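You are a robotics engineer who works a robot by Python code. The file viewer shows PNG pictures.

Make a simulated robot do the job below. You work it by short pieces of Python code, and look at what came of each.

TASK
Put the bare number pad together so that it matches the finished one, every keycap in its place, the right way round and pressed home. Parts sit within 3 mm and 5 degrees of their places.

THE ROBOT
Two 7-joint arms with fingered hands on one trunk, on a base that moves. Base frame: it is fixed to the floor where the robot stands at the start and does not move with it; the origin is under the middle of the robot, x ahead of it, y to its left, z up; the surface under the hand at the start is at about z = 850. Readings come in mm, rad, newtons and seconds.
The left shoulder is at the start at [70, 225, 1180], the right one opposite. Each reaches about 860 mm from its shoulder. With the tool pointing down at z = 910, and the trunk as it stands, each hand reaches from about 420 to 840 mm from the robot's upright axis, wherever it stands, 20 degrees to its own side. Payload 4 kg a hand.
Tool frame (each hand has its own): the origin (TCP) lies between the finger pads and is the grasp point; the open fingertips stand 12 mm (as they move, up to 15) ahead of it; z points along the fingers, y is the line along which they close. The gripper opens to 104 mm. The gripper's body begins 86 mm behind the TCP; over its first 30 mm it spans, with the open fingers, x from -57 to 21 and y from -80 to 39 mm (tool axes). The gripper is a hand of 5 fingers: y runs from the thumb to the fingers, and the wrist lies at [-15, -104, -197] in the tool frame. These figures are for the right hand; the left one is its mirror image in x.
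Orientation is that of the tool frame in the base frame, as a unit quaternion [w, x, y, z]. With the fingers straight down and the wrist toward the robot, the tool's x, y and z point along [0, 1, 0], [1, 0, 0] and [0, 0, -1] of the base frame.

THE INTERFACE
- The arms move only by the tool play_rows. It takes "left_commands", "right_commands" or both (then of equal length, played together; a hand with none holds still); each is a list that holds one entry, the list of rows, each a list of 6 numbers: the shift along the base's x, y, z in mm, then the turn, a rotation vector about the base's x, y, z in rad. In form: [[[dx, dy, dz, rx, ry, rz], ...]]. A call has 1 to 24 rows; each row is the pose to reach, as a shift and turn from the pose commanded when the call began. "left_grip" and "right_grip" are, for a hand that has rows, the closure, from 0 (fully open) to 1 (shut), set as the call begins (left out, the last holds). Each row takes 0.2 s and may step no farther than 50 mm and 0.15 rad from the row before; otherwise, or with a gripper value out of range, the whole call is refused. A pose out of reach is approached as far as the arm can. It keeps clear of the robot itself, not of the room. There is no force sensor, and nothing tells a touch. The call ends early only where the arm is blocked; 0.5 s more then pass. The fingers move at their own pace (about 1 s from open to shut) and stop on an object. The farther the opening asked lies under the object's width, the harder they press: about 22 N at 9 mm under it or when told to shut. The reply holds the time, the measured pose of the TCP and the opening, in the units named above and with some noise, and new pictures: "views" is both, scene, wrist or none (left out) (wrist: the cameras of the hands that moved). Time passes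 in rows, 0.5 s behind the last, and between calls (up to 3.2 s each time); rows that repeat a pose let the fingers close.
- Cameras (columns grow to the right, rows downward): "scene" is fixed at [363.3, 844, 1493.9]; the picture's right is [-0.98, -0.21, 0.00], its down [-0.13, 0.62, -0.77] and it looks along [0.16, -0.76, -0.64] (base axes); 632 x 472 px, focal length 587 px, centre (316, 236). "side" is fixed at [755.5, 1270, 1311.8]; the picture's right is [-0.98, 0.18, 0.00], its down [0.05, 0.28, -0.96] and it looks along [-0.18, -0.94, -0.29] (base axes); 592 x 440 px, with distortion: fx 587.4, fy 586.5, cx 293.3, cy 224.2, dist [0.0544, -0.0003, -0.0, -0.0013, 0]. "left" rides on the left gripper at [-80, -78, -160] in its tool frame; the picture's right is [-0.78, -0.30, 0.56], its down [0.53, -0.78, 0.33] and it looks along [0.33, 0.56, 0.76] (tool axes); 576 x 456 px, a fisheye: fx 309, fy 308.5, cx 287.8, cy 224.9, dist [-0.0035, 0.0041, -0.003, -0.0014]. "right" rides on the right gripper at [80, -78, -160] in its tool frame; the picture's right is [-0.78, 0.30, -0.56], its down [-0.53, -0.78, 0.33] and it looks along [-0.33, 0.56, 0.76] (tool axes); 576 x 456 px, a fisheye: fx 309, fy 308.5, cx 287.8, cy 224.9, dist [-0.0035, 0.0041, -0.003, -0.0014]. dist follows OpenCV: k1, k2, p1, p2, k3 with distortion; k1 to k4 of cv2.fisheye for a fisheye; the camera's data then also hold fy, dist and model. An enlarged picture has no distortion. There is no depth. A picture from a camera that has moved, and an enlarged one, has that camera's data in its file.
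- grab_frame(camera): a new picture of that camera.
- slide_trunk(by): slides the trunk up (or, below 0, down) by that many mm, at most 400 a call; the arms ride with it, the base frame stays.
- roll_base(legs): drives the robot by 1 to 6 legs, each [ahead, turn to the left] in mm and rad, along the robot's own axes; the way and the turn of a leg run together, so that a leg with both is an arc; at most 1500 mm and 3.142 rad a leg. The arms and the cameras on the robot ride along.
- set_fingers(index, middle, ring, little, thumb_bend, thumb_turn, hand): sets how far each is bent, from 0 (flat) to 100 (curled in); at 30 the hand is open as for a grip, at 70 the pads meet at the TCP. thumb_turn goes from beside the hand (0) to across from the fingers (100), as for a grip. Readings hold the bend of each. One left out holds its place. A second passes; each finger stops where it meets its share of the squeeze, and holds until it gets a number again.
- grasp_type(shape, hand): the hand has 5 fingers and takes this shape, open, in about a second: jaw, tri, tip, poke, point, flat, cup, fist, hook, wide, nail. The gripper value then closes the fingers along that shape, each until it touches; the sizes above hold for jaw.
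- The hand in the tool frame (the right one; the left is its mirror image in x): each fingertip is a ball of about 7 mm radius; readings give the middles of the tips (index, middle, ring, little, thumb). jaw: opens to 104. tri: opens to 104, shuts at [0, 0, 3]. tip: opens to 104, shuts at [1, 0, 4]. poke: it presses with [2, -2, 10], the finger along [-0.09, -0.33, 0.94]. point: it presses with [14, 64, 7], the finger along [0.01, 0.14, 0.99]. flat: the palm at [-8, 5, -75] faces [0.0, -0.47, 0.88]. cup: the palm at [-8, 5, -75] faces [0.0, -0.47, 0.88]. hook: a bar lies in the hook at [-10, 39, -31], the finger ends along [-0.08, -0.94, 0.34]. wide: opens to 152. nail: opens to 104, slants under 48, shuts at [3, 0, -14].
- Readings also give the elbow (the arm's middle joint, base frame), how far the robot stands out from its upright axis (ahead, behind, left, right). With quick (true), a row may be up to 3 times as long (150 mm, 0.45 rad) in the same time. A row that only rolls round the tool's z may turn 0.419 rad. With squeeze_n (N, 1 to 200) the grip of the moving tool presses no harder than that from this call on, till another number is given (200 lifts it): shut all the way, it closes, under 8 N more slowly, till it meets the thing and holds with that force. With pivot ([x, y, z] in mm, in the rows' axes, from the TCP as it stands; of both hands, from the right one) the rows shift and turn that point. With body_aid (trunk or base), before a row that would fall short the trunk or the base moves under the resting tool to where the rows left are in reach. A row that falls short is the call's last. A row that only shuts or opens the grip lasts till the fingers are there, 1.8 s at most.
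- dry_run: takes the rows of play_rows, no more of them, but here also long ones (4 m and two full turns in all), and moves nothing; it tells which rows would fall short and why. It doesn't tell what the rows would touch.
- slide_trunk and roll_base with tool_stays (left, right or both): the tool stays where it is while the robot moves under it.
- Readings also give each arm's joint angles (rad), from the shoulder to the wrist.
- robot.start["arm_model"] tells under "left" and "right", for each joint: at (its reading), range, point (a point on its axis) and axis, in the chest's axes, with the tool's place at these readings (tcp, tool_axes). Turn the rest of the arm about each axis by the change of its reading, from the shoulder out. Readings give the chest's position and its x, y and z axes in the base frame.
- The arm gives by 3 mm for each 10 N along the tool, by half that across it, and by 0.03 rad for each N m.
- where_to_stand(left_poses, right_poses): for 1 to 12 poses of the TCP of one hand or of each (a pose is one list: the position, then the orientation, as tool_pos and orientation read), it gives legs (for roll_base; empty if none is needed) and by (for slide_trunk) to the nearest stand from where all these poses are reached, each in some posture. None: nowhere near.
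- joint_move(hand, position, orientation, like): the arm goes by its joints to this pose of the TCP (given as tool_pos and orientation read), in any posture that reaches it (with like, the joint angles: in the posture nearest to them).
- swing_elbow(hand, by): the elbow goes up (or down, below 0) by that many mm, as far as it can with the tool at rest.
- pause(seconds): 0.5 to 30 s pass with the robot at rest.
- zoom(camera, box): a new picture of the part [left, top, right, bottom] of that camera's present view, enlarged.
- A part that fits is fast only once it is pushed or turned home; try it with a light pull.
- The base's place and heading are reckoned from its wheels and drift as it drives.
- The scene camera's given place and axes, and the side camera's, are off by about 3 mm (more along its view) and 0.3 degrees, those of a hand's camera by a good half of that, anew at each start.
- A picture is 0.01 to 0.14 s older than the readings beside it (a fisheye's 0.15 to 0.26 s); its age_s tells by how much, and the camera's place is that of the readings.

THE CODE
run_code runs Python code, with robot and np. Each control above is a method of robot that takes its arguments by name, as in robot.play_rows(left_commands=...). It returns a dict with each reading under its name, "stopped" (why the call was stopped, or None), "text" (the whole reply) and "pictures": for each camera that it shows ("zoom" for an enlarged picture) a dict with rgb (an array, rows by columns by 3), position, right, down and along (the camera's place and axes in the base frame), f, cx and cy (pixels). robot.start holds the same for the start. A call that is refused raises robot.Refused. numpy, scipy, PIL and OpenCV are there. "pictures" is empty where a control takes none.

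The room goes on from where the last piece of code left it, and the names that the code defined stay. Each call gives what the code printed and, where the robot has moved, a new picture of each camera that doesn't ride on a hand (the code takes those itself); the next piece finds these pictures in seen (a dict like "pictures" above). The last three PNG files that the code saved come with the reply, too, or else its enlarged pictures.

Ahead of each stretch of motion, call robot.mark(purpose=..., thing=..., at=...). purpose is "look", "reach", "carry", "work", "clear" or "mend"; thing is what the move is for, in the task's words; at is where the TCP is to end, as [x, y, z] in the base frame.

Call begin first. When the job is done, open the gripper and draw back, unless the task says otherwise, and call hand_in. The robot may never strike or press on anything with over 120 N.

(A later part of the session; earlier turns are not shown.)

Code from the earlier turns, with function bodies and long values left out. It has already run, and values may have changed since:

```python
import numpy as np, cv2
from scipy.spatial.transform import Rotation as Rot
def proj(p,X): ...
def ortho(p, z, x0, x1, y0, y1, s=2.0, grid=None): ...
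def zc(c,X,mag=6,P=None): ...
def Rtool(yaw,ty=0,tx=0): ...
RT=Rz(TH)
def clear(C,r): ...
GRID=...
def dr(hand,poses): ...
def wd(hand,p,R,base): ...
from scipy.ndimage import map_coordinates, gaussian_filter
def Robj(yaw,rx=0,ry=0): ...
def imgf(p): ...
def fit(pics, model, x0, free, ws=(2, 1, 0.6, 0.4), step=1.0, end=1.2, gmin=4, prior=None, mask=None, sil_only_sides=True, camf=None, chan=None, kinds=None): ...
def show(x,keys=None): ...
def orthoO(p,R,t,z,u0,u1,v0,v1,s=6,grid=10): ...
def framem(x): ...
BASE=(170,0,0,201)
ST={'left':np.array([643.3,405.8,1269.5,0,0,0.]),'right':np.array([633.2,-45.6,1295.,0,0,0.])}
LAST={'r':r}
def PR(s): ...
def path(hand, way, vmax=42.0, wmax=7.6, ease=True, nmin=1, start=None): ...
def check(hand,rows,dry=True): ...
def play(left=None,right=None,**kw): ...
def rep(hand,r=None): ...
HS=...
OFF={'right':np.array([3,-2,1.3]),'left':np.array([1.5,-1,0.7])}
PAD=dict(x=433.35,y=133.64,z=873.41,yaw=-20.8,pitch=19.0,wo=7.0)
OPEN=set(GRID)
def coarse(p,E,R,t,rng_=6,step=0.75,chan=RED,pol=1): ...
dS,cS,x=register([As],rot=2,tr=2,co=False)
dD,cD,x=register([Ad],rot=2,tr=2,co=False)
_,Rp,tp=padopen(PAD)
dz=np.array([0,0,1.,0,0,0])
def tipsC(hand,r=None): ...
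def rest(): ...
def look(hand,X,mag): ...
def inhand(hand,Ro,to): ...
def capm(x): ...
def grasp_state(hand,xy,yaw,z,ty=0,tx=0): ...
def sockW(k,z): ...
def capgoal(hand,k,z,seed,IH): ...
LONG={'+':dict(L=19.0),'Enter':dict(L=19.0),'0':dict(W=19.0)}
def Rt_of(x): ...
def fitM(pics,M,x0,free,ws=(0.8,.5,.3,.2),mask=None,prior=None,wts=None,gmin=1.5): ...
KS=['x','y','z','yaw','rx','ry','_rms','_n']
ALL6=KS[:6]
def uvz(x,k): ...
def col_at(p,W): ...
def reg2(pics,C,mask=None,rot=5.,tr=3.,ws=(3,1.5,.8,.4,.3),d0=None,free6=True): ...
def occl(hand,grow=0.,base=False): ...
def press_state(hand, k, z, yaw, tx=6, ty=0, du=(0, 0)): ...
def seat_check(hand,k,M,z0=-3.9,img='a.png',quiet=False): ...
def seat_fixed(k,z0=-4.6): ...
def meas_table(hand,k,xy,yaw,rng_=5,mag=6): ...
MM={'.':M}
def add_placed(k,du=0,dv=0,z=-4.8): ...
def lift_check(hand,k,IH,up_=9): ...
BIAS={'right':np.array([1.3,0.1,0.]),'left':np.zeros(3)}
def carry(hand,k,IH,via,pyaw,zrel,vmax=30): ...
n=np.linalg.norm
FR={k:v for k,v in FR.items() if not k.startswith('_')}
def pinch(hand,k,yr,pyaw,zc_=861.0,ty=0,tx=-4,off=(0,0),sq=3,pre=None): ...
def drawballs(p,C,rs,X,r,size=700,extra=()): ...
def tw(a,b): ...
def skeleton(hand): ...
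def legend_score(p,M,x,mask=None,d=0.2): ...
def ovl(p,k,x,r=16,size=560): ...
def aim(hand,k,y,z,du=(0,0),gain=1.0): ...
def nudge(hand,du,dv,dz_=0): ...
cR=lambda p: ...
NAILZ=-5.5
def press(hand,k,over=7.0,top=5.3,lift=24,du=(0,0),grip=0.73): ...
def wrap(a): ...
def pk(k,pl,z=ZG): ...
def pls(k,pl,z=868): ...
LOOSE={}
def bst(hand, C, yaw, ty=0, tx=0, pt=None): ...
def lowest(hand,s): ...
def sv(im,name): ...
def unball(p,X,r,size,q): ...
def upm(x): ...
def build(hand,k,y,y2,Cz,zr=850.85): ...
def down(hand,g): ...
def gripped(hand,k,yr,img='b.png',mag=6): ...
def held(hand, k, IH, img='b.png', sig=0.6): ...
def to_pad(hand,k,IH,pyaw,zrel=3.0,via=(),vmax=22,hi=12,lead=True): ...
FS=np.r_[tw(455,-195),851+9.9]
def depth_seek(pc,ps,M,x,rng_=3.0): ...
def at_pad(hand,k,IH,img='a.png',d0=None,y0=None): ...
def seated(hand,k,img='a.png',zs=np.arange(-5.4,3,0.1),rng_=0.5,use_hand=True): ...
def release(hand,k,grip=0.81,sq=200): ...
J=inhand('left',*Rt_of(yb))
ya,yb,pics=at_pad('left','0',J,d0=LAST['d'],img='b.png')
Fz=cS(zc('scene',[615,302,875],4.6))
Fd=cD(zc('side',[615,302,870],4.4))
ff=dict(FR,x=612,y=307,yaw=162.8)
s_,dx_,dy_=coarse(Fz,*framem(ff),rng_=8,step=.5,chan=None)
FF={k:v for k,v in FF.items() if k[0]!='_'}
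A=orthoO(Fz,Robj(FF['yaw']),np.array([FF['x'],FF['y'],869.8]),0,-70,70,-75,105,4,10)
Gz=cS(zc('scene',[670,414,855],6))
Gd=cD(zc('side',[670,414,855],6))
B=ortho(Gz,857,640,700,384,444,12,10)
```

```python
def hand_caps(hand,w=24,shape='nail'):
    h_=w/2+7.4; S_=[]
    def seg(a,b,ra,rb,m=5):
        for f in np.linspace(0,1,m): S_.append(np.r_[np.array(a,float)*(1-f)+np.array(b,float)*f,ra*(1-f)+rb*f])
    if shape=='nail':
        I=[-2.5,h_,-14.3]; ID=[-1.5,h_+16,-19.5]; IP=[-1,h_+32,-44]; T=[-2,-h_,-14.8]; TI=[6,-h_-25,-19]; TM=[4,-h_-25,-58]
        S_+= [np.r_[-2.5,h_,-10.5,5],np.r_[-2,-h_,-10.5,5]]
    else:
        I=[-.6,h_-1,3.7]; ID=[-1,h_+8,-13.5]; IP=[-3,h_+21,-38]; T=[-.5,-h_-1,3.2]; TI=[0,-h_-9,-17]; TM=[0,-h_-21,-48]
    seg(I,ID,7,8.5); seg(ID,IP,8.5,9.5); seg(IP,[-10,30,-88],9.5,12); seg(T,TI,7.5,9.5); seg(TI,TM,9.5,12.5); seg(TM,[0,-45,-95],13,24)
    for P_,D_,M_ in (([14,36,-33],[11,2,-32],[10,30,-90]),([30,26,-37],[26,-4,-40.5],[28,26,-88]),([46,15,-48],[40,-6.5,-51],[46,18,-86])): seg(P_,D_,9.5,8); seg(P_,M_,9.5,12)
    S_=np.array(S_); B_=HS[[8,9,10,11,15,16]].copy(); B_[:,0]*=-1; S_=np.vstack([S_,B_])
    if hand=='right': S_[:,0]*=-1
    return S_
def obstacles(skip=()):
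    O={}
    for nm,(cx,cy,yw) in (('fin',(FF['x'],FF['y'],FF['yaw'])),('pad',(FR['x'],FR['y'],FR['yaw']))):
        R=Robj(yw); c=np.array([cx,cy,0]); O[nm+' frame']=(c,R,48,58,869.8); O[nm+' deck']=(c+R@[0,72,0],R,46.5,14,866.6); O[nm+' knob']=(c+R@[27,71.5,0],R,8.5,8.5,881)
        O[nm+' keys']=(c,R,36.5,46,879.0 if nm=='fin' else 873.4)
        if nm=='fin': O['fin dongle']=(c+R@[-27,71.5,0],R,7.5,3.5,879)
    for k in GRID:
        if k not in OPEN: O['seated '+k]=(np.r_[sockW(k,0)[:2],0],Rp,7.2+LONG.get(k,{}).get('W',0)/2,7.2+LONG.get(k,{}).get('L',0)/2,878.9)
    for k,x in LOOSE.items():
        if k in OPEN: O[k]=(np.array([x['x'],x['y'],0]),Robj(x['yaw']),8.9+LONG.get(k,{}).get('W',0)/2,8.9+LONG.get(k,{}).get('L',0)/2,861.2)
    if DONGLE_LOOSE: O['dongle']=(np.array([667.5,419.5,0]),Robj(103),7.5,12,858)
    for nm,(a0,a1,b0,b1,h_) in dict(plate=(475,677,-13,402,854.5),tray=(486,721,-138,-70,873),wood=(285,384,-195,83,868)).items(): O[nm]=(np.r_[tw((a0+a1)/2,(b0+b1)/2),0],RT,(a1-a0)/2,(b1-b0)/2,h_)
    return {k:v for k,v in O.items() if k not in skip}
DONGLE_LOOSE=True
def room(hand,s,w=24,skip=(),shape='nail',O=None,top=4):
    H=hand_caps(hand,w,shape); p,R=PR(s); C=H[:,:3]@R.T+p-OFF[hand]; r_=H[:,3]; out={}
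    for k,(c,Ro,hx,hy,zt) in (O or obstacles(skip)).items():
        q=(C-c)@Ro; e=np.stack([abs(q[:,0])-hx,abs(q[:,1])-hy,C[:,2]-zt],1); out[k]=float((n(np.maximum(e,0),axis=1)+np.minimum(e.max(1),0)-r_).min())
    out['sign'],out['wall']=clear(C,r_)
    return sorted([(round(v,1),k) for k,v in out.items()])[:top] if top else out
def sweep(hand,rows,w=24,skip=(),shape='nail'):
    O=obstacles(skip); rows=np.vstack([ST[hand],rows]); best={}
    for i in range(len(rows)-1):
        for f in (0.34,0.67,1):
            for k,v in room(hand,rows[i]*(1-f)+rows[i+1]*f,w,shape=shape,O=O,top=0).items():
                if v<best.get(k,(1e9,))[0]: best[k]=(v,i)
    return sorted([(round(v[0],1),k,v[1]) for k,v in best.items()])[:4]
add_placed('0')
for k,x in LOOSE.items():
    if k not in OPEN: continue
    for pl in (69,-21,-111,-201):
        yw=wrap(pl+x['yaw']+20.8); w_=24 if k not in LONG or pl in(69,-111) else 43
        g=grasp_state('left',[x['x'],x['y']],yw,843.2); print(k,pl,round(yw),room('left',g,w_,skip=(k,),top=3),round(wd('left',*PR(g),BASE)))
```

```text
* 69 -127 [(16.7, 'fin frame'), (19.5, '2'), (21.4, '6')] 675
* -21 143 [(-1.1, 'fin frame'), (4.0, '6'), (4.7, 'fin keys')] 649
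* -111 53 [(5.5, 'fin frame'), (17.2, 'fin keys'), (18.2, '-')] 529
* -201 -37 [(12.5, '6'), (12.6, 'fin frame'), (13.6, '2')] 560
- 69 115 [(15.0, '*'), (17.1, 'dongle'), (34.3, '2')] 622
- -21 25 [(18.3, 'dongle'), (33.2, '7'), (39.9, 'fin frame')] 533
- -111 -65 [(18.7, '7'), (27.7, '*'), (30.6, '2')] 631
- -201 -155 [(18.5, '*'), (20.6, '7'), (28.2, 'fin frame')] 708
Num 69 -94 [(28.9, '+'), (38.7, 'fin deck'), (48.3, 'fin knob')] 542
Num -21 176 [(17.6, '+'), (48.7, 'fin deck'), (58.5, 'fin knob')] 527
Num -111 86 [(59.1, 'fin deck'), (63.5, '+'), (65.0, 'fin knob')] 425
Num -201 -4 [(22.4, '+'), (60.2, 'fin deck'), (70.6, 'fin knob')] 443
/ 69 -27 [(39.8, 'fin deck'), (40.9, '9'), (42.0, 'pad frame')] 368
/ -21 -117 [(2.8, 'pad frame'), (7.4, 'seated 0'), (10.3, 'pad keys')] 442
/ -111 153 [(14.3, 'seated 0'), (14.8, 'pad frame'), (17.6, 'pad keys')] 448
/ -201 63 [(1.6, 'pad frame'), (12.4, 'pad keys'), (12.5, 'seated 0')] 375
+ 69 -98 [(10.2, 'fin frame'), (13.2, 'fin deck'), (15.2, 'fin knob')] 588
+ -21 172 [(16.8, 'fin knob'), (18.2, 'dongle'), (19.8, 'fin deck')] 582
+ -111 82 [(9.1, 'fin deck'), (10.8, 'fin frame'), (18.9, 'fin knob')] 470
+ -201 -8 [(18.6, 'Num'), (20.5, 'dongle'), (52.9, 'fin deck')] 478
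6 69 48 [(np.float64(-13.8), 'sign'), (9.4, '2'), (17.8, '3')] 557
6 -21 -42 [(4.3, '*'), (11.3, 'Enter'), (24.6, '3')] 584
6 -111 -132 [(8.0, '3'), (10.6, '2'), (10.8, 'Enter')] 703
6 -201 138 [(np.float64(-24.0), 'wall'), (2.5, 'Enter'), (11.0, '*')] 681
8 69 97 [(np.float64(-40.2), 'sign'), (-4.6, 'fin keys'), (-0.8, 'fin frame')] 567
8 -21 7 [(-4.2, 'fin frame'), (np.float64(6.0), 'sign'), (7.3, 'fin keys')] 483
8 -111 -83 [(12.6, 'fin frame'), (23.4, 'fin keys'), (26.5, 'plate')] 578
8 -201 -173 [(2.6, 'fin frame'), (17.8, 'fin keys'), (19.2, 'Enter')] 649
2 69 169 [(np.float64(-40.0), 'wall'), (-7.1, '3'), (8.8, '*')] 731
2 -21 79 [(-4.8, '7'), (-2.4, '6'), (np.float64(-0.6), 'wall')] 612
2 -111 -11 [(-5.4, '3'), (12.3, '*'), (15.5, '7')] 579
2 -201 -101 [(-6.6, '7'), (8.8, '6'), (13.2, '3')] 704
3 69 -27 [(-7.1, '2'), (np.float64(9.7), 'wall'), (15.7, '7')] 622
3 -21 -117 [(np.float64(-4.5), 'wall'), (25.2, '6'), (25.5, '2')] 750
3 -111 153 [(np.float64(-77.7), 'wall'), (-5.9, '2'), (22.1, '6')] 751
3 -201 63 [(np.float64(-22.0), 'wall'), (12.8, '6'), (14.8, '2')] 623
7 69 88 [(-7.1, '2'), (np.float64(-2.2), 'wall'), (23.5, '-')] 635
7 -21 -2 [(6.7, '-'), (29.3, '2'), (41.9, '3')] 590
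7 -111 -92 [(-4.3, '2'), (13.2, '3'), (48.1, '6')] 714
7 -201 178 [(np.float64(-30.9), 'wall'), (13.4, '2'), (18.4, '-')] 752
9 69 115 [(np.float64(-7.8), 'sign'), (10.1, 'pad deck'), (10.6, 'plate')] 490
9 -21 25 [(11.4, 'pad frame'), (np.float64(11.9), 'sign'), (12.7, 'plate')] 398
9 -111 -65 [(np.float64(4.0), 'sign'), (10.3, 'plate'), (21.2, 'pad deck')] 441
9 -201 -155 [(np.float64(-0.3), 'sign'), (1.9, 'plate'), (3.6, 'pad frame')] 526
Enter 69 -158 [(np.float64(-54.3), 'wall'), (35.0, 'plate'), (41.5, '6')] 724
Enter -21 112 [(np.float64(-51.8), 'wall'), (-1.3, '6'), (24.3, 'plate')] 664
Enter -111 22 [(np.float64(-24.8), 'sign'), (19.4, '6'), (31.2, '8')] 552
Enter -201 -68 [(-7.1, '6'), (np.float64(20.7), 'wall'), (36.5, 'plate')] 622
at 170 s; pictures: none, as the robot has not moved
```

```python
def trial(k,pyaw,pl,ty=0,start=None):
    x=LOOSE[k]; g=grasp_state('left',[x['x'],x['y']],pyaw,843.2,ty); b=grasp_state('left',sockW(k,0)[:2],pl,866,ty)
    s=ST['left']; pts=[s+40*dz]+[s+(g-s)*f+60*dz for f in (.33,.66,1)]+[g]+[g+(b-g)*f+35*dz for f in (0,.2,.4,.6,.8,1)]+[b]
    t=dr('left',[PR(p) for p in pts])[0]; print(k,pyaw,pl,ty,room('left',b,18,skip=(k,),top=2),t[:260])
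for a in [('*',53,-111),('*',-37,-201),('Num',86,-111),('Num',-94,69),('Num',-184,-21),('Num',-4,159),('Num',-4,-201),('/',-27,69),('/',-117,-21),('/',-207,-111),('+',82,-111),('+',-98,69),('3',-27,69),('3',-117,-21),('2',79,-21),('2',-101,-201),('Enter',-68,-201),('9',25,-21),('9',-65,-111),('8',-83,-111)]: trial(*a)
```

```text
* 53 -111 0 [(0.1, 'pad keys'), (3.7, 'pad frame')] every row is in reach
* -37 -201 0 [(-3.5, 'pad knob'), (0.1, 'pad keys')] every row is in reach
Num 86 -111 0 [(0.1, 'pad keys'), (3.7, 'pad frame')] every row is in reach
Num -94 69 0 [(0.1, 'pad keys'), (3.7, 'pad frame')] every row is in reach
Num -184 -21 0 [(-2.0, 'seated 4'), (0.1, 'pad keys')] every row is in reach
Num -4 159 0 [(-0.7, 'seated 4'), (0.1, 'pad keys')] left hand would fall short: row 10, 11 (row 10: the arm would meet the robot's body; short by 27.0 mm and 0.262 rad; another posture of the arm reaches the last pose; with body_aid the robot looks for a place from which the rows are in reach)
Num -4 -201 0 [(-0.7, 'seated 4'), (0.1, 'pad keys')] every row is in reach
/ -27 69 0 [(0.1, 'pad keys'), (3.7, 'pad frame')] every row is in reach
/ -117 -21 0 [(-1.0, 'seated 4'), (0.1, 'pad keys')] every row is in reach
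/ -207 -111 0 [(0.1, 'pad keys'), (3.7, 'pad frame')] left hand would fall short: row 4, 5, 6, 7 (row 4: the arm would meet the robot's body; short by 4.0 mm and 0.733 rad; another posture of the arm reaches the last pose; with body_aid the robot looks for a place from which the rows are in reach)
+ 82 -111 0 [(0.1, 'pad keys'), (3.7, 'pad frame')] every row is in reach
+ -98 69 0 [(0.1, 'pad keys'), (3.7, 'pad frame')] every row is in reach
3 -27 69 0 [(0.1, 'pad keys'), (3.7, 'pad frame')] every row is in reach
3 -117 -21 0 [(-5.4, 'seated .'), (0.1, 'pad keys')] left hand would fall short: row 4, 5, 6, 7 (row 4: the arm is stretched; short by 70.0 mm and 0.262 rad; another posture of the arm reaches the last pose; with body_aid the robot looks for a place from which the rows are in reach)
2 79 -21 0 [(-5.4, 'seated 0'), (0.1, 'pad keys')] every row is in reach
2 -101 -201 0 [(-5.4, 'seated 0'), (0.1, 'pad keys')] left hand would fall short: row 4, 5, 6, 7 (row 4: the arm is stretched; short by 29.0 mm and 0.105 rad; another posture of the arm reaches the last pose; with body_aid the robot looks for a place from which the rows are in reach)
Enter -68 -201 0 [(0.1, 'pad keys'), (3.7, 'pad frame')] every row is in reach
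9 25 -21 0 [(0.1, 'pad keys'), (2.9, 'seated .')] every row is in reach
9 -65 -111 0 [(0.1, 'pad keys'), (3.7, 'pad frame')] every row is in reach
8 -83 -111 0 [(0.1, 'pad keys'), (3.7, 'pad frame')] every row is in reach
at 170 s; pictures: scene, side
```

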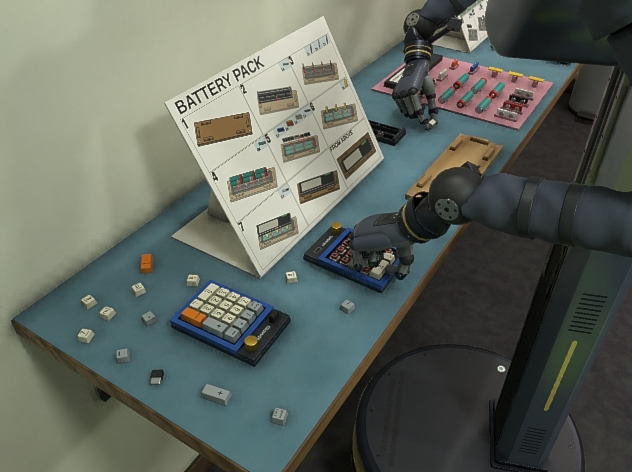

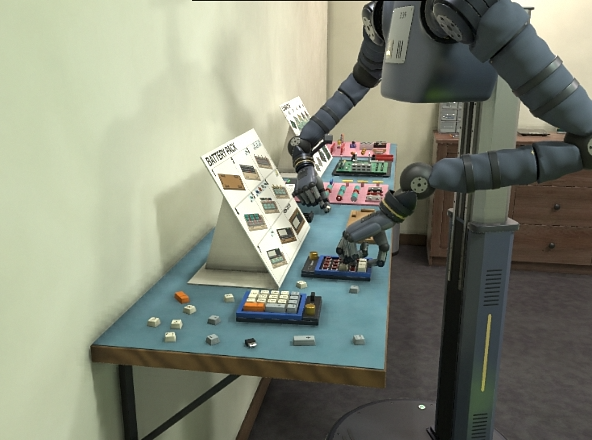

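```python
def press_rows(hand,k,over=6.5,top=5.3,du=(0,0)):
    s=ST[hand].copy(); d=LAST['d'].copy(); d[2]=np.clip(d[2],-1,1)*0.5; R=Rtool(*s[3:]); sx=1 if hand=='right' else -1
    c=sockW(k,PAD['z']+top)+Rp@[du[0],du[1],0]-R@[3.0*sx,-0.7,NAILZ]+OFF[hand]-d[:3]; g=np.r_[c,s[3:]]
    up_=[np.r_[s[:2],(s[2]+g[2]+3)/2,s[3:]],g+3*dz] if s[2]<g[2]+1.5 else None
    return g,up_,[g+3*dz,g+3*dz,g+1.5*dz,g-0.4*over*dz,g-over*dz,g-over*dz]
def to_cap(hand,k,pyaw,via=(),ty=0,hz_=860.,vmax=42,zc_=885,start=None,off=(0,0)):
    x=LOOSE[k]; R,t=Rt_of(x); g=grasp_state(hand,(t+R@[off[0],off[1],0])[:2],pyaw,hz_,ty); s=ST[hand] if start is None else start
    first=np.r_[via[0][:2]] if len(via) else g[:2]; e=(first-s[:2])/n(first-s[:2]); last=np.r_[via[-1][:2]] if len(via) else s[:2]; e2=(last-g[:2])/n(last-g[:2])
    w=[np.r_[s[:2]+4*e,max(s[2]+14,zc_-5),s[3:]]]+[np.r_[v[:2],v[2] or zc_,v[3],g[4]/2,0] for v in via]+[np.r_[g[:2]+10*e2,zc_-6,g[3]+0.02*(s[3]-g[3]),g[4:]]]
    return np.vstack([path(hand,w+[g+5*dz],vmax=vmax,start=start),[g]])
g,up_,pr=press_rows('left','0'); robot.mark(purpose='work',thing='keycap 0',at=[float(v) for v in g[:3]])
play(left=up_,right=[ST['right']]*2,right_grip=0.71,squeeze_n=200)
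play(left=pr,left_grip=0.97); rep('left')
rl=to_cap('left','*',52.7,via=[[560,260,895,15]]); print(check('left',rl),sweep('left',rl[1:],28))
FS2=np.r_[FS[:2]+4.5*np.array([np.cos(np.radians(150)),np.sin(np.radians(150))]),864]
rr=path('right',[bst('right',FS+[0,0,4],60,25),bst('right',FS2+[0,0,1],60,-10),bst('right',FS2,60,-40)],nmin=len(rl)); print(check('right',rr),lowest('right',rr[-1]))
```

```text
t 173.3 left cmd [407.1 164.5 864.4 -21.    0.4  -0.1] err [ 0.4 -1.7  5.4] rot [-0.45 -0.27  0.24] w 4.5 tips [-4.4, 7.7, -15.5] [-3.5, -9.1, -16.3] chest z 1381.1 q [-0.778, 0.305, -0.22, 2.206, 0.058, -0.73, -0.005]
rows 14 sign 8 wall 95 wrist 313..518 | every row is in reach [(1.0, 'seated 4', 0), (2.4, 'seated 0', 0), (np.float64(6.2), 'sign', 9), (6.5, 'pad keys', 0)]
rows 14 sign 129 wall 124 wrist 373..476 | every row is in reach [(0, 6, [454.0, -172.0]), (12, 6, [448.0, -212.0]), (1, 18, [441.0, -155.0]), (13, 36, [418.0, -222.0]), (2, 37, [423.0, -145.0])]
at 173 s; pictures: scene, side
```

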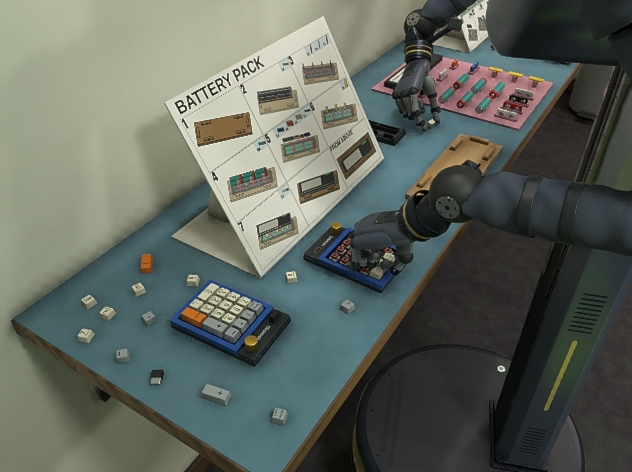

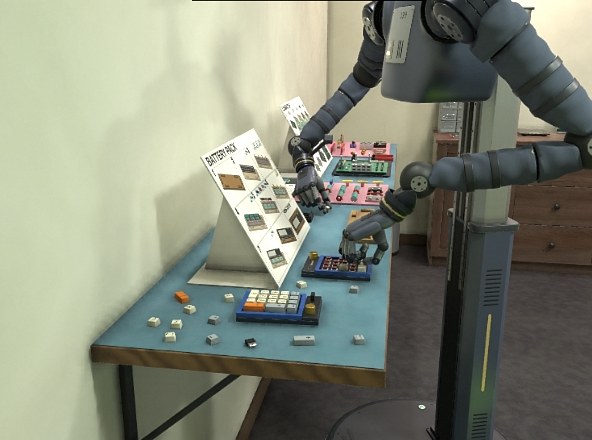

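```python
def leave(hand,k,pyaw,via=(),**kw):
    s=ST[hand]+8*dz; return np.vstack([[s],to_cap(hand,k,pyaw,via,start=s,**kw)])
rl=leave('left','*',52.7,via=[[500,280,895,5],[630,335,897,35]]); print(check('left',rl),sweep('left',rl,28))
robot.mark(purpose='reach',thing='keycap *',at=[float(v) for v in rl[-1][:3]])
play(left=rl,right=rr,left_grip=0.74); rest(); rep('left'); rep('right')
X=FS; T=tipsC('right'); Cr=look('right',X,6); Sz=cS(zc('scene',X,6)); Dz=cD(zc('side',X,6))
sv(np.hstack([drawballs(p,T[[0,4]],[7,7.4],X,30,size=640) for p in (Cr,Sz,Dz)]),'b.png')
def survey(hand,k,img='a.png'):
    x=LOOSE[k]; y,y2,Cz=meas_table(hand,k,[x['x'],x['y']],x['yaw'],rng_=3,mag=6 if k not in LONG else 5.5)
    yr=build(hand,k,y,y2,Cz); print('fixed cameras',show(x,KS[:4]),'-> hand',show(yr,KS[:4]),'legend points',int((MM[k]['K']=='l').sum()))
    T=tipsC(hand); X=np.array([x['x'],x['y'],862])
    sv(np.hstack([ovl(Cz,k,yr,24,600)]+[drawballs(p,T[[0,4]],[7,7.4],X,36,size=600,extra=[capm(x)]) for p in (cS(zc('scene',X,6)),cD(zc('side',X,6)))]),img); return yr
yr=survey('left','*'); x,ps=seated('left','0',use_hand=False,img='c.png'); seat_fixed('0');
```

```text
rows 15 sign 23 wall 95 wrist 307..518 | every row is in reach [(-0.7, 'seated 4', 0), (1.3, 'pad keys', 0), (4.8, 'pad frame', 0), (5.2, 'seated 0', 0)]
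t 177.3 left cmd [719.5 321.9 860.   52.7   0.    0. ] err [-0.   0.6  2.2] rot [0.15 0.07 0.1 ] w 29.3 tips [-1.7, 20.7, -13.3] [-2.4, -22.0, -15.3] chest z 1381.9 q [0.244, 0.209, -0.201, 1.384, -0.333, -1.295, 1.15]
t 177.3 right cmd [ 351.  -345.2  865.2   60.   -40.     0. ] err [-0.4  0.7 -1. ] rot [ 0.13 -0.02 -0.19] w 30.6 tips [0.2, 22.2, 3.3] [-1.1, -23.3, 2.5] chest z 1381.9 q [-1.11, 0.283, 0.297, 1.962, -1.279, 0.421, 0.503]
* {'x': 723.39, 'y': 322.22, 'yaw': 141.9, '_rms': 0.06, '_n': [87]} free z 850.85 0.035
fixed cameras {'x': 722.38, 'y': 322.17, 'z': 850.58, 'yaw': 142.71} -> hand {'x': 723.5, 'y': 322.5, 'z': 850.85, 'yaw': 140.57} legend points 65
legend [38. 17.] [ 0.25  0.25 -5.  ]
0 height over the frame foot 7.23
at 177 s; pictures: scene, side, b.png, a.png, c.png
```

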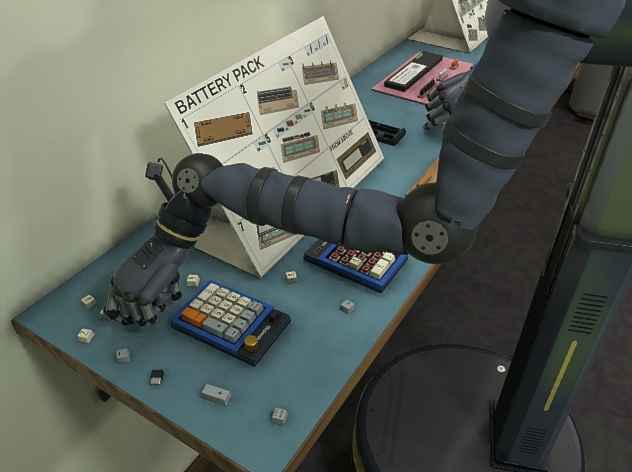

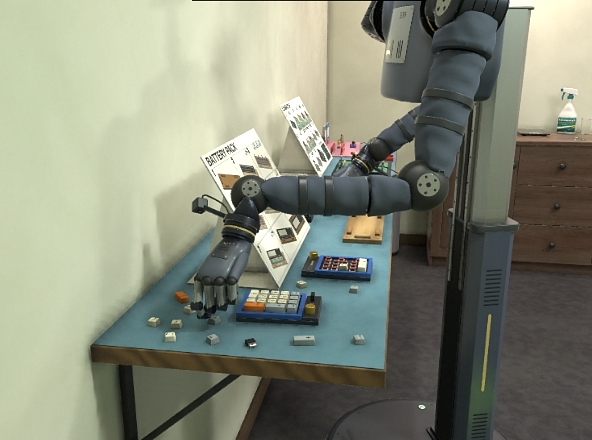

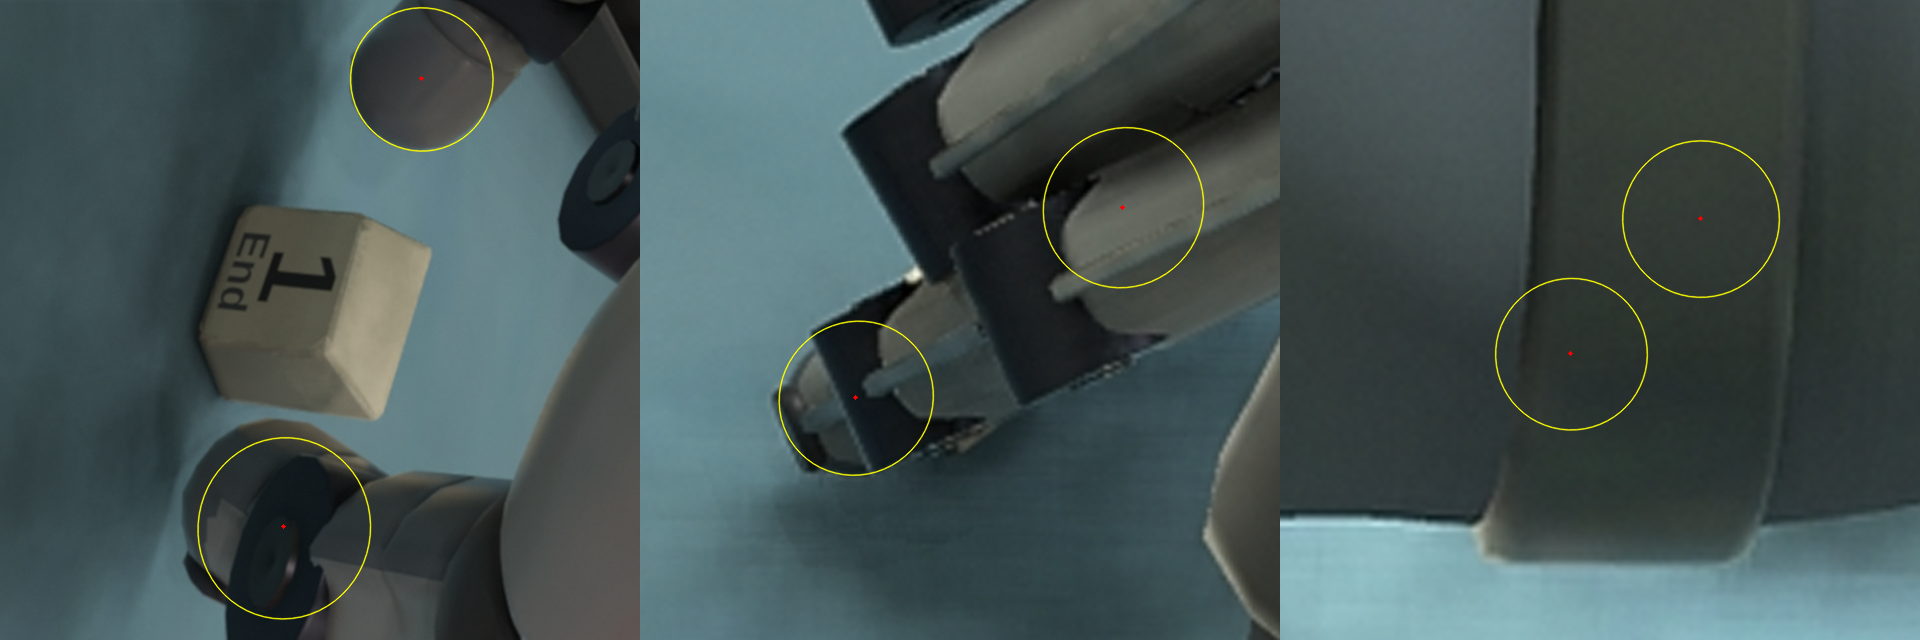

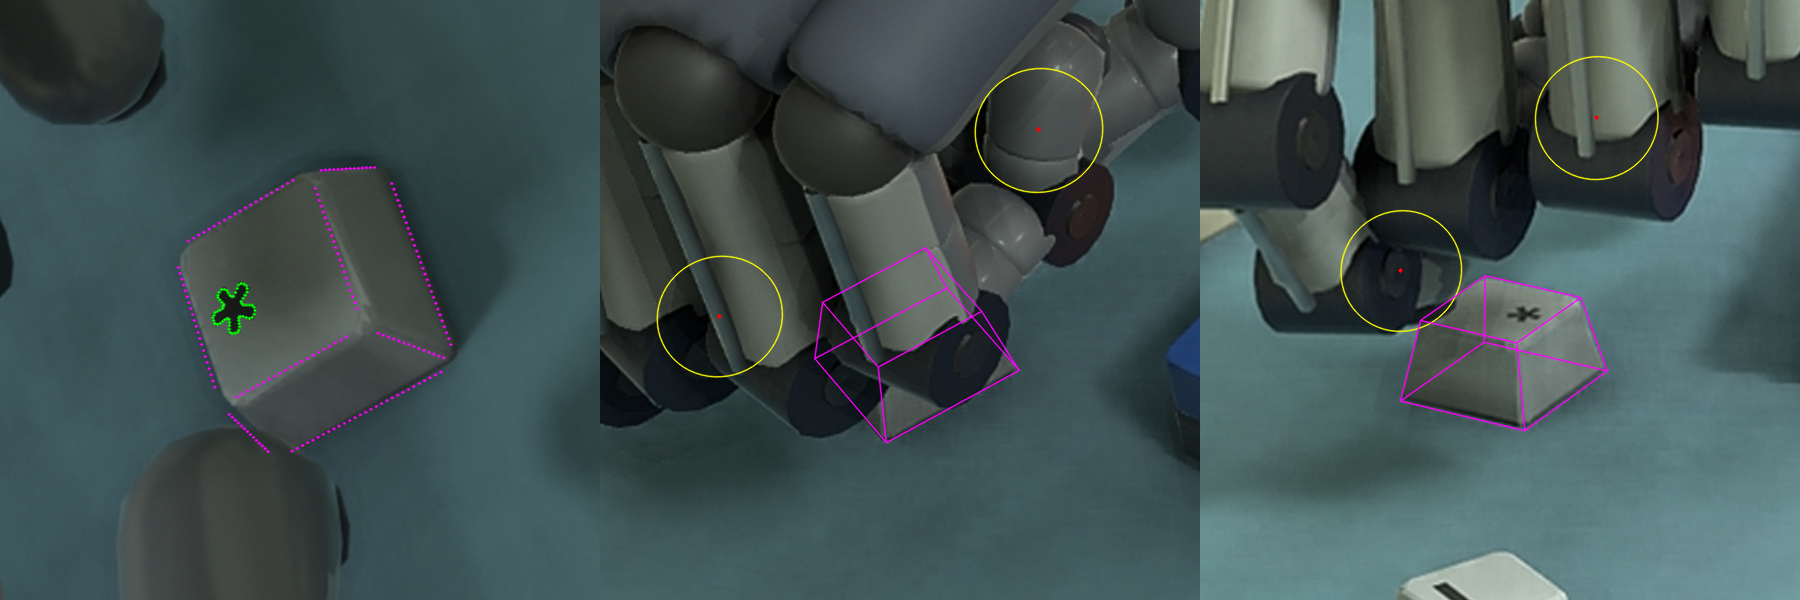

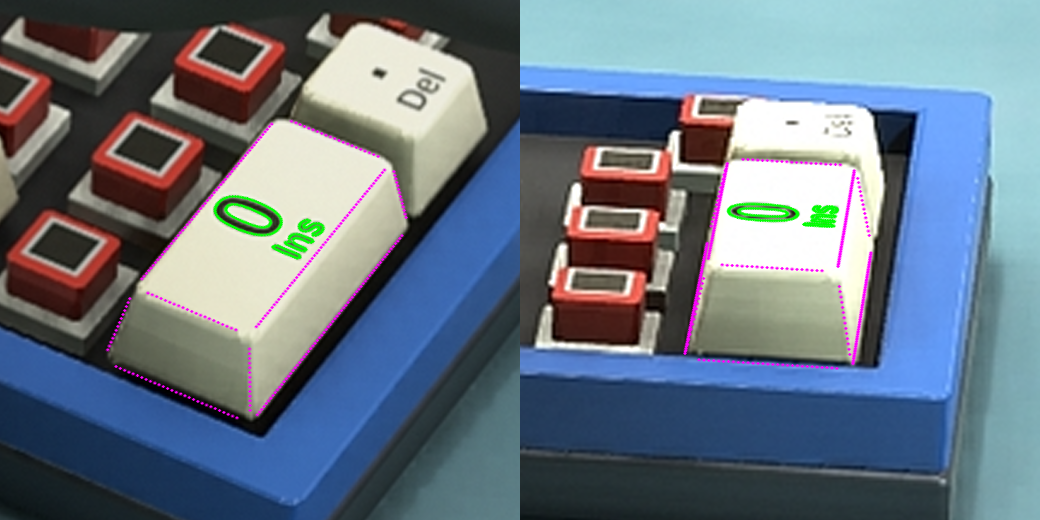

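```python
def seek3(p,M,x,rng_=5,step=0.3):
    # shift across the line of sight at which the legend fits best
    t=np.array([x['x'],x['y'],x['z']]); best=None
    for a in np.arange(-rng_,rng_+.01,step):
        for b in np.arange(-rng_,rng_+.01,step):
            xx=dict(x,**dict(zip('xyz',t+a*np.array(p['right'])+b*np.array(p['down'])))); R,tt=Rt_of(xx); leg=M['K']=='l'; W=M['P'][leg]@R.T+tt; m=np.cross(M['T'][leg],[0,0,1.])@R.T*0.3
            g=imgf(p)[...,:2].mean(2) if best is None else g; A=proj(p,W+m); B=proj(p,W-m)
            sc=np.clip(map_coordinates(g,[A[:,1],A[:,0]],order=1,mode='nearest')-map_coordinates(g,[B[:,1],B[:,0]],order=1,mode='nearest'),-30,40).mean()
            if best is None or sc>best[0]: best=(sc,xx)
    return best
x0=dict(x=FS[0]+1,y=FS[1]-.5,z=859.7,yaw=-30,rx=101,ry=0); res_=[seek3(Cr,MM['1'],dict(x0,yaw=yw),rng_=4,step=.4) for yw in (-38,-30,-22)]; print([round(r_[0]) for r_ in res_])
x1=max(res_,key=lambda r_:r_[0])[1]; x1=fitM([Cr],MM['1'],x1,['x','y','z','yaw'],mask=occl('right'),ws=(1.2,.8,.5,.3)); print(show(x1,KS))
sv(np.hstack([ovl(p,'1',x1,24) for p in (Cr,Sz)]),'a.png'); R1,t1=Rt_of(x1); Cg=t1+R1@[0,0.6,6.0]; print(Cg, (T[0]+T[4])/2)
```

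```text
[24, 36, 34]
{'x': 360.09, 'y': -348.06, 'z': 859.15, 'yaw': -28.83, 'rx': 101.0, 'ry': 0.0, '_rms': 0.06, '_n': [393]}
[ 354.83302632 -345.16761278  858.59435947] [ 350.5759867  -343.14308422  865.13455366]
at 177 s; pictures: a.png
```

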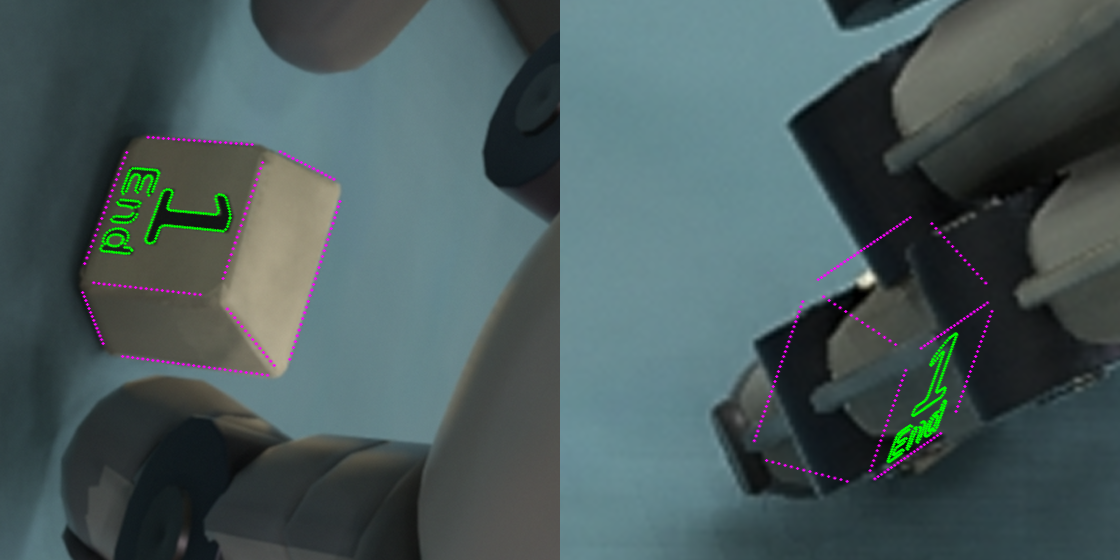

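```python
gR=bst('right',[354.3,-345.0,860.0],61,-40); gL=grasp_state('left',[yr['x'],yr['y']],yr['yaw']-90+1,843.0)
print(room('left',gL,25,skip=('*',)))
robot.mark(purpose='reach',thing='keycap * and keycap 1',at=[float(v) for v in gL[:3]])
play(left=down('left',gL),right=down('right',gR),left_grip=0.78,right_grip=0.76)
play(left=[gL],right=[gR],left_grip=1.0,right_grip=1.0,squeeze_n=4); rep('left'); rep('right')
y1,IHa=gripped('left','*',yr,img=None)
robot.mark(purpose='carry',thing='keycap * and keycap 1',at=[float(v) for v in (gL+12*dz)[:3]])
play(left=[gL+4*dz,gL+12*dz],right=[gR+2*dz,gR+5*dz]); rep('left'); rep('right')
sc,Ja=held('left','*',IHa)
Cr=look('right',[356,-346,866],6); sc,x2=seek3(Cr,MM['1'],dict(x1,z=x1['z']+5),rng_=3,step=.4); x2=fitM([Cr],MM['1'],x2,ALL6,mask=occl('right'),ws=(1.2,.8,.5,.3)); print(round(sc),show(x2,KS))
sv(ovl(Cr,'1',x2,24),'a.png')
```

```text
[(5.6, 'fin frame'), (17.4, 'fin keys'), (18.5, '-'), (30.3, '2')]
t 179.7 left cmd [720.7 322.3 843.   51.6   0.    0. ] err [-2.1 -1.4  2.4] rot [0.18 0.18 0.25] w 13.0 tips [-2.4, 13.0, -13.0] [-2.0, -15.6, -14.7] chest z 1382.2 q [0.241, 0.206, -0.206, 1.332, -0.34, -1.237, 1.161]
t 179.7 right cmd [ 356.1 -345.5  861.2   61.   -40.     0. ] err [0.4 0.2 0.5] rot [ 0.24 -0.19 -0.23] w 9.0 tips [1.6, 11.8, 4.2] [-0.7, -15.2, 3.8] chest z 1382.2 q [-1.093, 0.297, 0.29, 1.946, -1.283, 0.428, 0.503]
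gripped 23 {'x': 723.35, 'y': 321.13, 'z': 850.85, 'yaw': 140.83, 'rx': -2.0, 'ry': 1.41, '_rms': 0.04, '_n': [154]} [-3.63 -1.97 -5.86]
t 180.6 left cmd [720.7 322.3 855.   51.6   0.    0. ] err [-0.8 -0.9  0.9] rot [0.18 0.18 0.25] w 12.8 tips [-2.4, 13.0, -13.0] [-2.0, -15.6, -14.7] chest z 1382.0 q [0.244, 0.227, -0.22, 1.372, -0.316, -1.274, 1.157]
t 180.6 right cmd [ 356.1 -345.5  866.2   61.   -40.     0. ] err [0.4 0.5 0.5] rot [ 0.13 -0.05 -0.18] w 7.6 tips [1.3, 11.9, 4.7] [-0.7, -15.2, 3.8] chest z 1382.0 q [-1.107, 0.305, 0.291, 1.963, -1.286, 0.421, 0.517]
held 20 {'x': 723.64, 'y': 321.76, 'z': 861.51, 'yaw': 141.12, 'rx': -4.29, 'ry': 1.67, '_rms': 0.05, '_n': [148]} [-3.46 -1.29 -4.52] w 12.8
35 {'x': 365.21, 'y': -348.2, 'z': 863.68, 'yaw': -43.0, 'rx': 98.14, 'ry': 9.37, '_rms': 0.03, '_n': [323]}
at 181 s; pictures: scene, side, b.png, a.png
```

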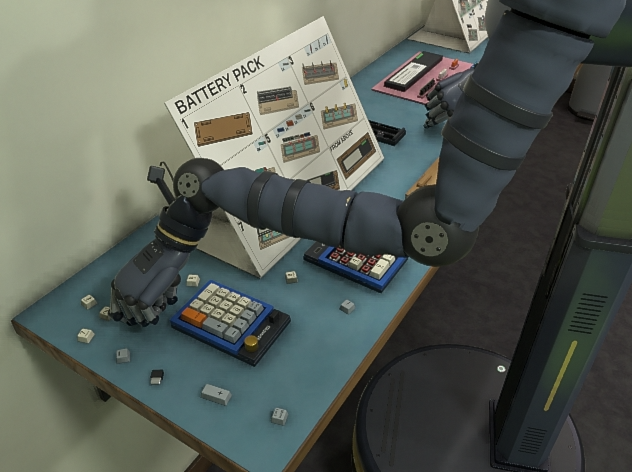

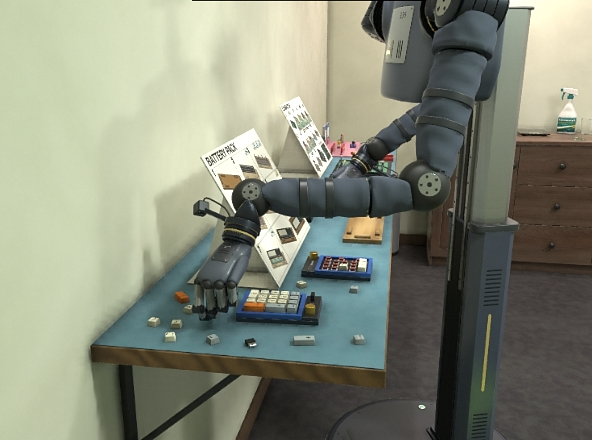

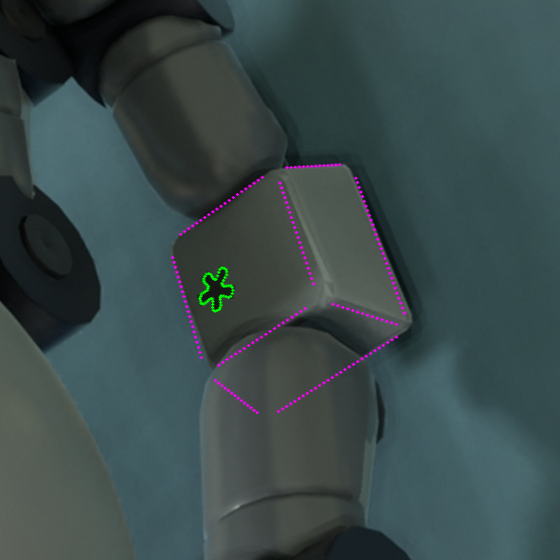

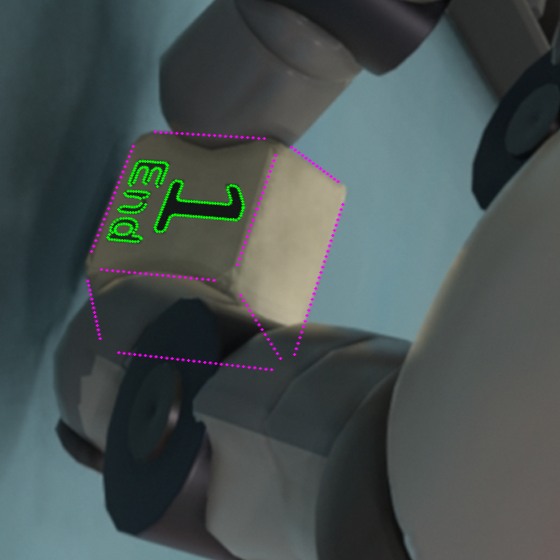

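```python
R2,t2=Rt_of(x2); vray=t2-Cr['position']; vray/=n(vray); t2=t2-1.5*vray; I1=inhand('right',R2,t2)
CORN=np.array([[a*w/2,b*w/2,z] for w,z in ((17.8,0),(13.2,10.3)) for a in (-1,1) for b in (-1,1)])
def capz(hand,s,IH):
    p,R=PR(s); return ((CORN@IH[0].T+IH[1])@R.T+p-OFF[hand])[:,2].min(), np.degrees(np.arccos((R@IH[0])[2,2]))
W_=[]
for ty,cl in ((-20,4),(10,4),(30,3.5),(39,1.2)):
    s=bst('right',[354.3,-345,866],61,ty); s[2]+=851+cl-capz('right',s,I1)[0]; s[2]=max(s[2],bst('right',[0,0,863.0 if ty<35 else 861],61,ty)[2]); W_.append(s); print(s.round(1),np.round(capz('right',s,I1),1))
def level(IH,keep=0.0):
    # in-hand turn with the measured tilt left out
    Rin=IH[0]; z=Rin[:,2]; zt=np.array([0,0,-1.]); ax=np.cross(z,zt); return Rot.from_rotvec(ax/max(n(ax),1e-9)*np.arcsin(min(n(ax),1))*(1-keep)).as_matrix()@Rin,IH[1]
IHa=level((Ja[0],0.5*(Ja[1]+IHa[1])))
BIAS['left']=np.array([-1.2,-0.5,0.6])
rl=to_pad('left','*',IHa,-111,via=[[650,335,886,5],[540,265,0,-60]],vmax=26,zrel=3.0); print(check('left',rl),sweep('left',rl,15,skip=('*',)))
rr=path('right',W_,nmin=16); print(check('right',rr),lowest('right',rr[-1]))
```

```text
[ 357.1 -346.   869.8   61.   -20.     0. ] [855.   78.1]
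[ 358.7 -346.9  871.8   61.    10.     0. ] [855.   48.2]
[ 359.6 -347.4  869.7   61.    30.     0. ] [854.5  28.4]
[ 360.  -347.6  866.1   61.    39.     0. ] [852.2  19.6]
rows 27 sign 22 wall 100 wrist 412..512 | every row is in reach [(2.7, 'pad keys', 26), (6.3, 'pad frame', 26), (7.0, 'fin dongle', 15), (7.7, 'fin keys', 14)]
rows 16 sign 127 wall 98 wrist 372..501 | every row is in reach [(0, 7, [459.0, -170.0]), (12, 7, [454.0, -210.0]), (6, 20, [533.0, -170.0]), (5, 21, [511.0, -162.0]), (1, 23, [472.0, -157.0])]
at 181 s; pictures: scene, side
```

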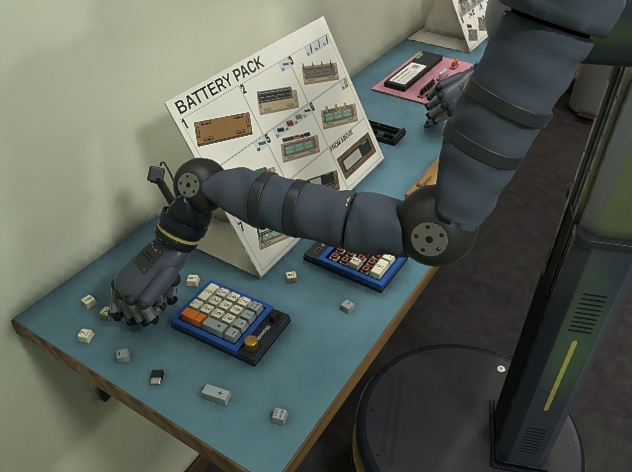

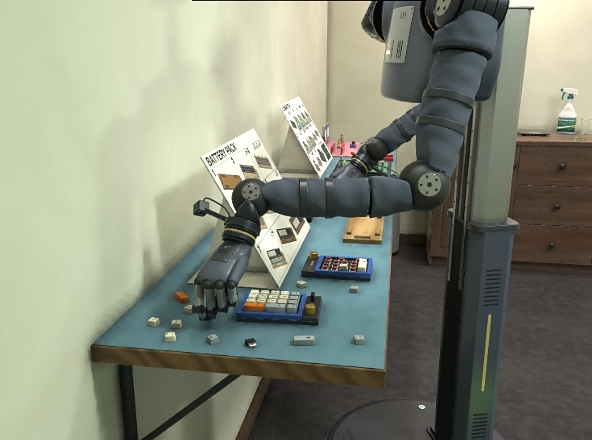

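```python
def to_pad(hand,k,IH,pyaw,zrel=6.5,via=(),vmax=26,wmax=8.2,hi=14,ty=0):
    hv=capgoal(hand,k,PAD['z']+zrel,[pyaw,ty,0],IH); hv[:3]-=BIAS[hand]; s=ST[hand]; zc_=hv[2]+max(hi-zrel,4)
    w=[np.r_[v[:2],v[2] or zc_,v[3],hv[4:]] for v in via]; first=w[0] if w else np.r_[hv[:2],zc_,hv[3:]]; last=w[-1] if w else s
    f=min(0.2,20/n(first[:2]-s[:2])); w=[np.r_[s[:2]+f*(first[:2]-s[:2]),s[2]+0.7*(first[2]-s[2]),s[3]+0.6*f*(first[3]-s[3]),s[4:]]]+w
    f=min(0.2,10/n(last[:2]-hv[:2])); w+=[np.r_[hv[:2]+f*(last[:2]-hv[:2]),zc_-1,hv[3]+f*(last[3]-hv[3]),hv[4:]],hv]
    return path(hand,w,vmax=vmax,wmax=wmax)
rl=to_pad('left','*',IHa,-111,via=[[650,335,886,8],[540,265,884,-50]],vmax=27); print(check('left',rl),sweep('left',rl,15,skip=('*',)))
assert len(rl)<=24
robot.mark(purpose='carry',thing='keycap * and keycap 1',at=[float(v) for v in rl[-1][:3]])
play(left=rl,right=rr); rest(); rep('left'); rep('right')
X=np.array([356,-346,860.]); sv(np.hstack([drawballs(p,[],[],X,30,size=640) for p in (look('right',X,6),cS(zc('scene',X,6)),cD(zc('side',X,6)))]),'b.png')
ya,yb,pics=at_pad('left','*',IHa,d0=np.r_[BIAS['left'],0,0,0])
```

```text
rows 22 sign 22 wall 104 wrist 404..509 | every row is in reach [(6.2, 'pad keys', 21), (8.2, 'fin frame', 0), (9.8, 'pad frame', 21), (10.1, 'fin keys', 1)]
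t 186.0 left cmd [ 468.4  106.3  872.1 -110.3    0.     0. ] err [-0.4 -0.6  1.6] rot [0.13 0.09 0.14] w 0.0 tips [-5.1, 4.2, -13.5] [-2.9, -6.9, -15.1] chest z 1382.2 q [0.333, 0.747, -1.052, 1.847, 1.262, -1.065, -1.189]
t 186.0 right cmd [ 360.  -347.6  866.1   61.    39.     0. ] err [0.6 0.  0.1] rot [-0.03 -0.03  0.14] w 8.8 tips [1.3, 11.9, 4.7] [-0.3, -14.4, 2.7] chest z 1382.2 q [-0.394, 1.007, -0.25, 1.47, -1.199, 1.269, 1.895]
reg [-3.21 -0.67 -0.13  1.19 -4.74  4.44] {'s': 431, 'f': 437, 'l': 400} 0.071
Traceback (most recent call last):
  File "code147", line 12, in <module>
    ya,yb,pics=at_pad('left','*',IHa,d0=np.r_[BIAS['left'],0,0,0])
               ~~~~~~^^^^^^^^^^^^^^^^^^^^^^^^^^^^^^^^^^^^^^^^^^^^^
  File "code136", line 14, in at_pad
    pc=cR(Ch); y1,sc=legend_seek(pc,M,y0,rng_=4); ya=fitM([pc],M,y1,ALL6,mask=mk); print('hand  ',round(float(sc)),show(ya,KS[3:]),uvz(ya,k))
                                                     ~~~~^^^^^^^^^^^^^^^^^^^^^^^^
  File "code77", line 48, in fitM
    sol=least_squares(res,[x[k] for k in free],method='lm',max_nfev=200); x.update(zip(free,sol.x))
  File "code77", line 46, in res
    r=np.concatenate(r); c=max(0.06,w/3); r=np.sign(r)*c*np.sqrt(np.log1p((r/c)**2))
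ValueError: need at least one array to concatenate
at 186 s; pictures: scene, side, b.png
```

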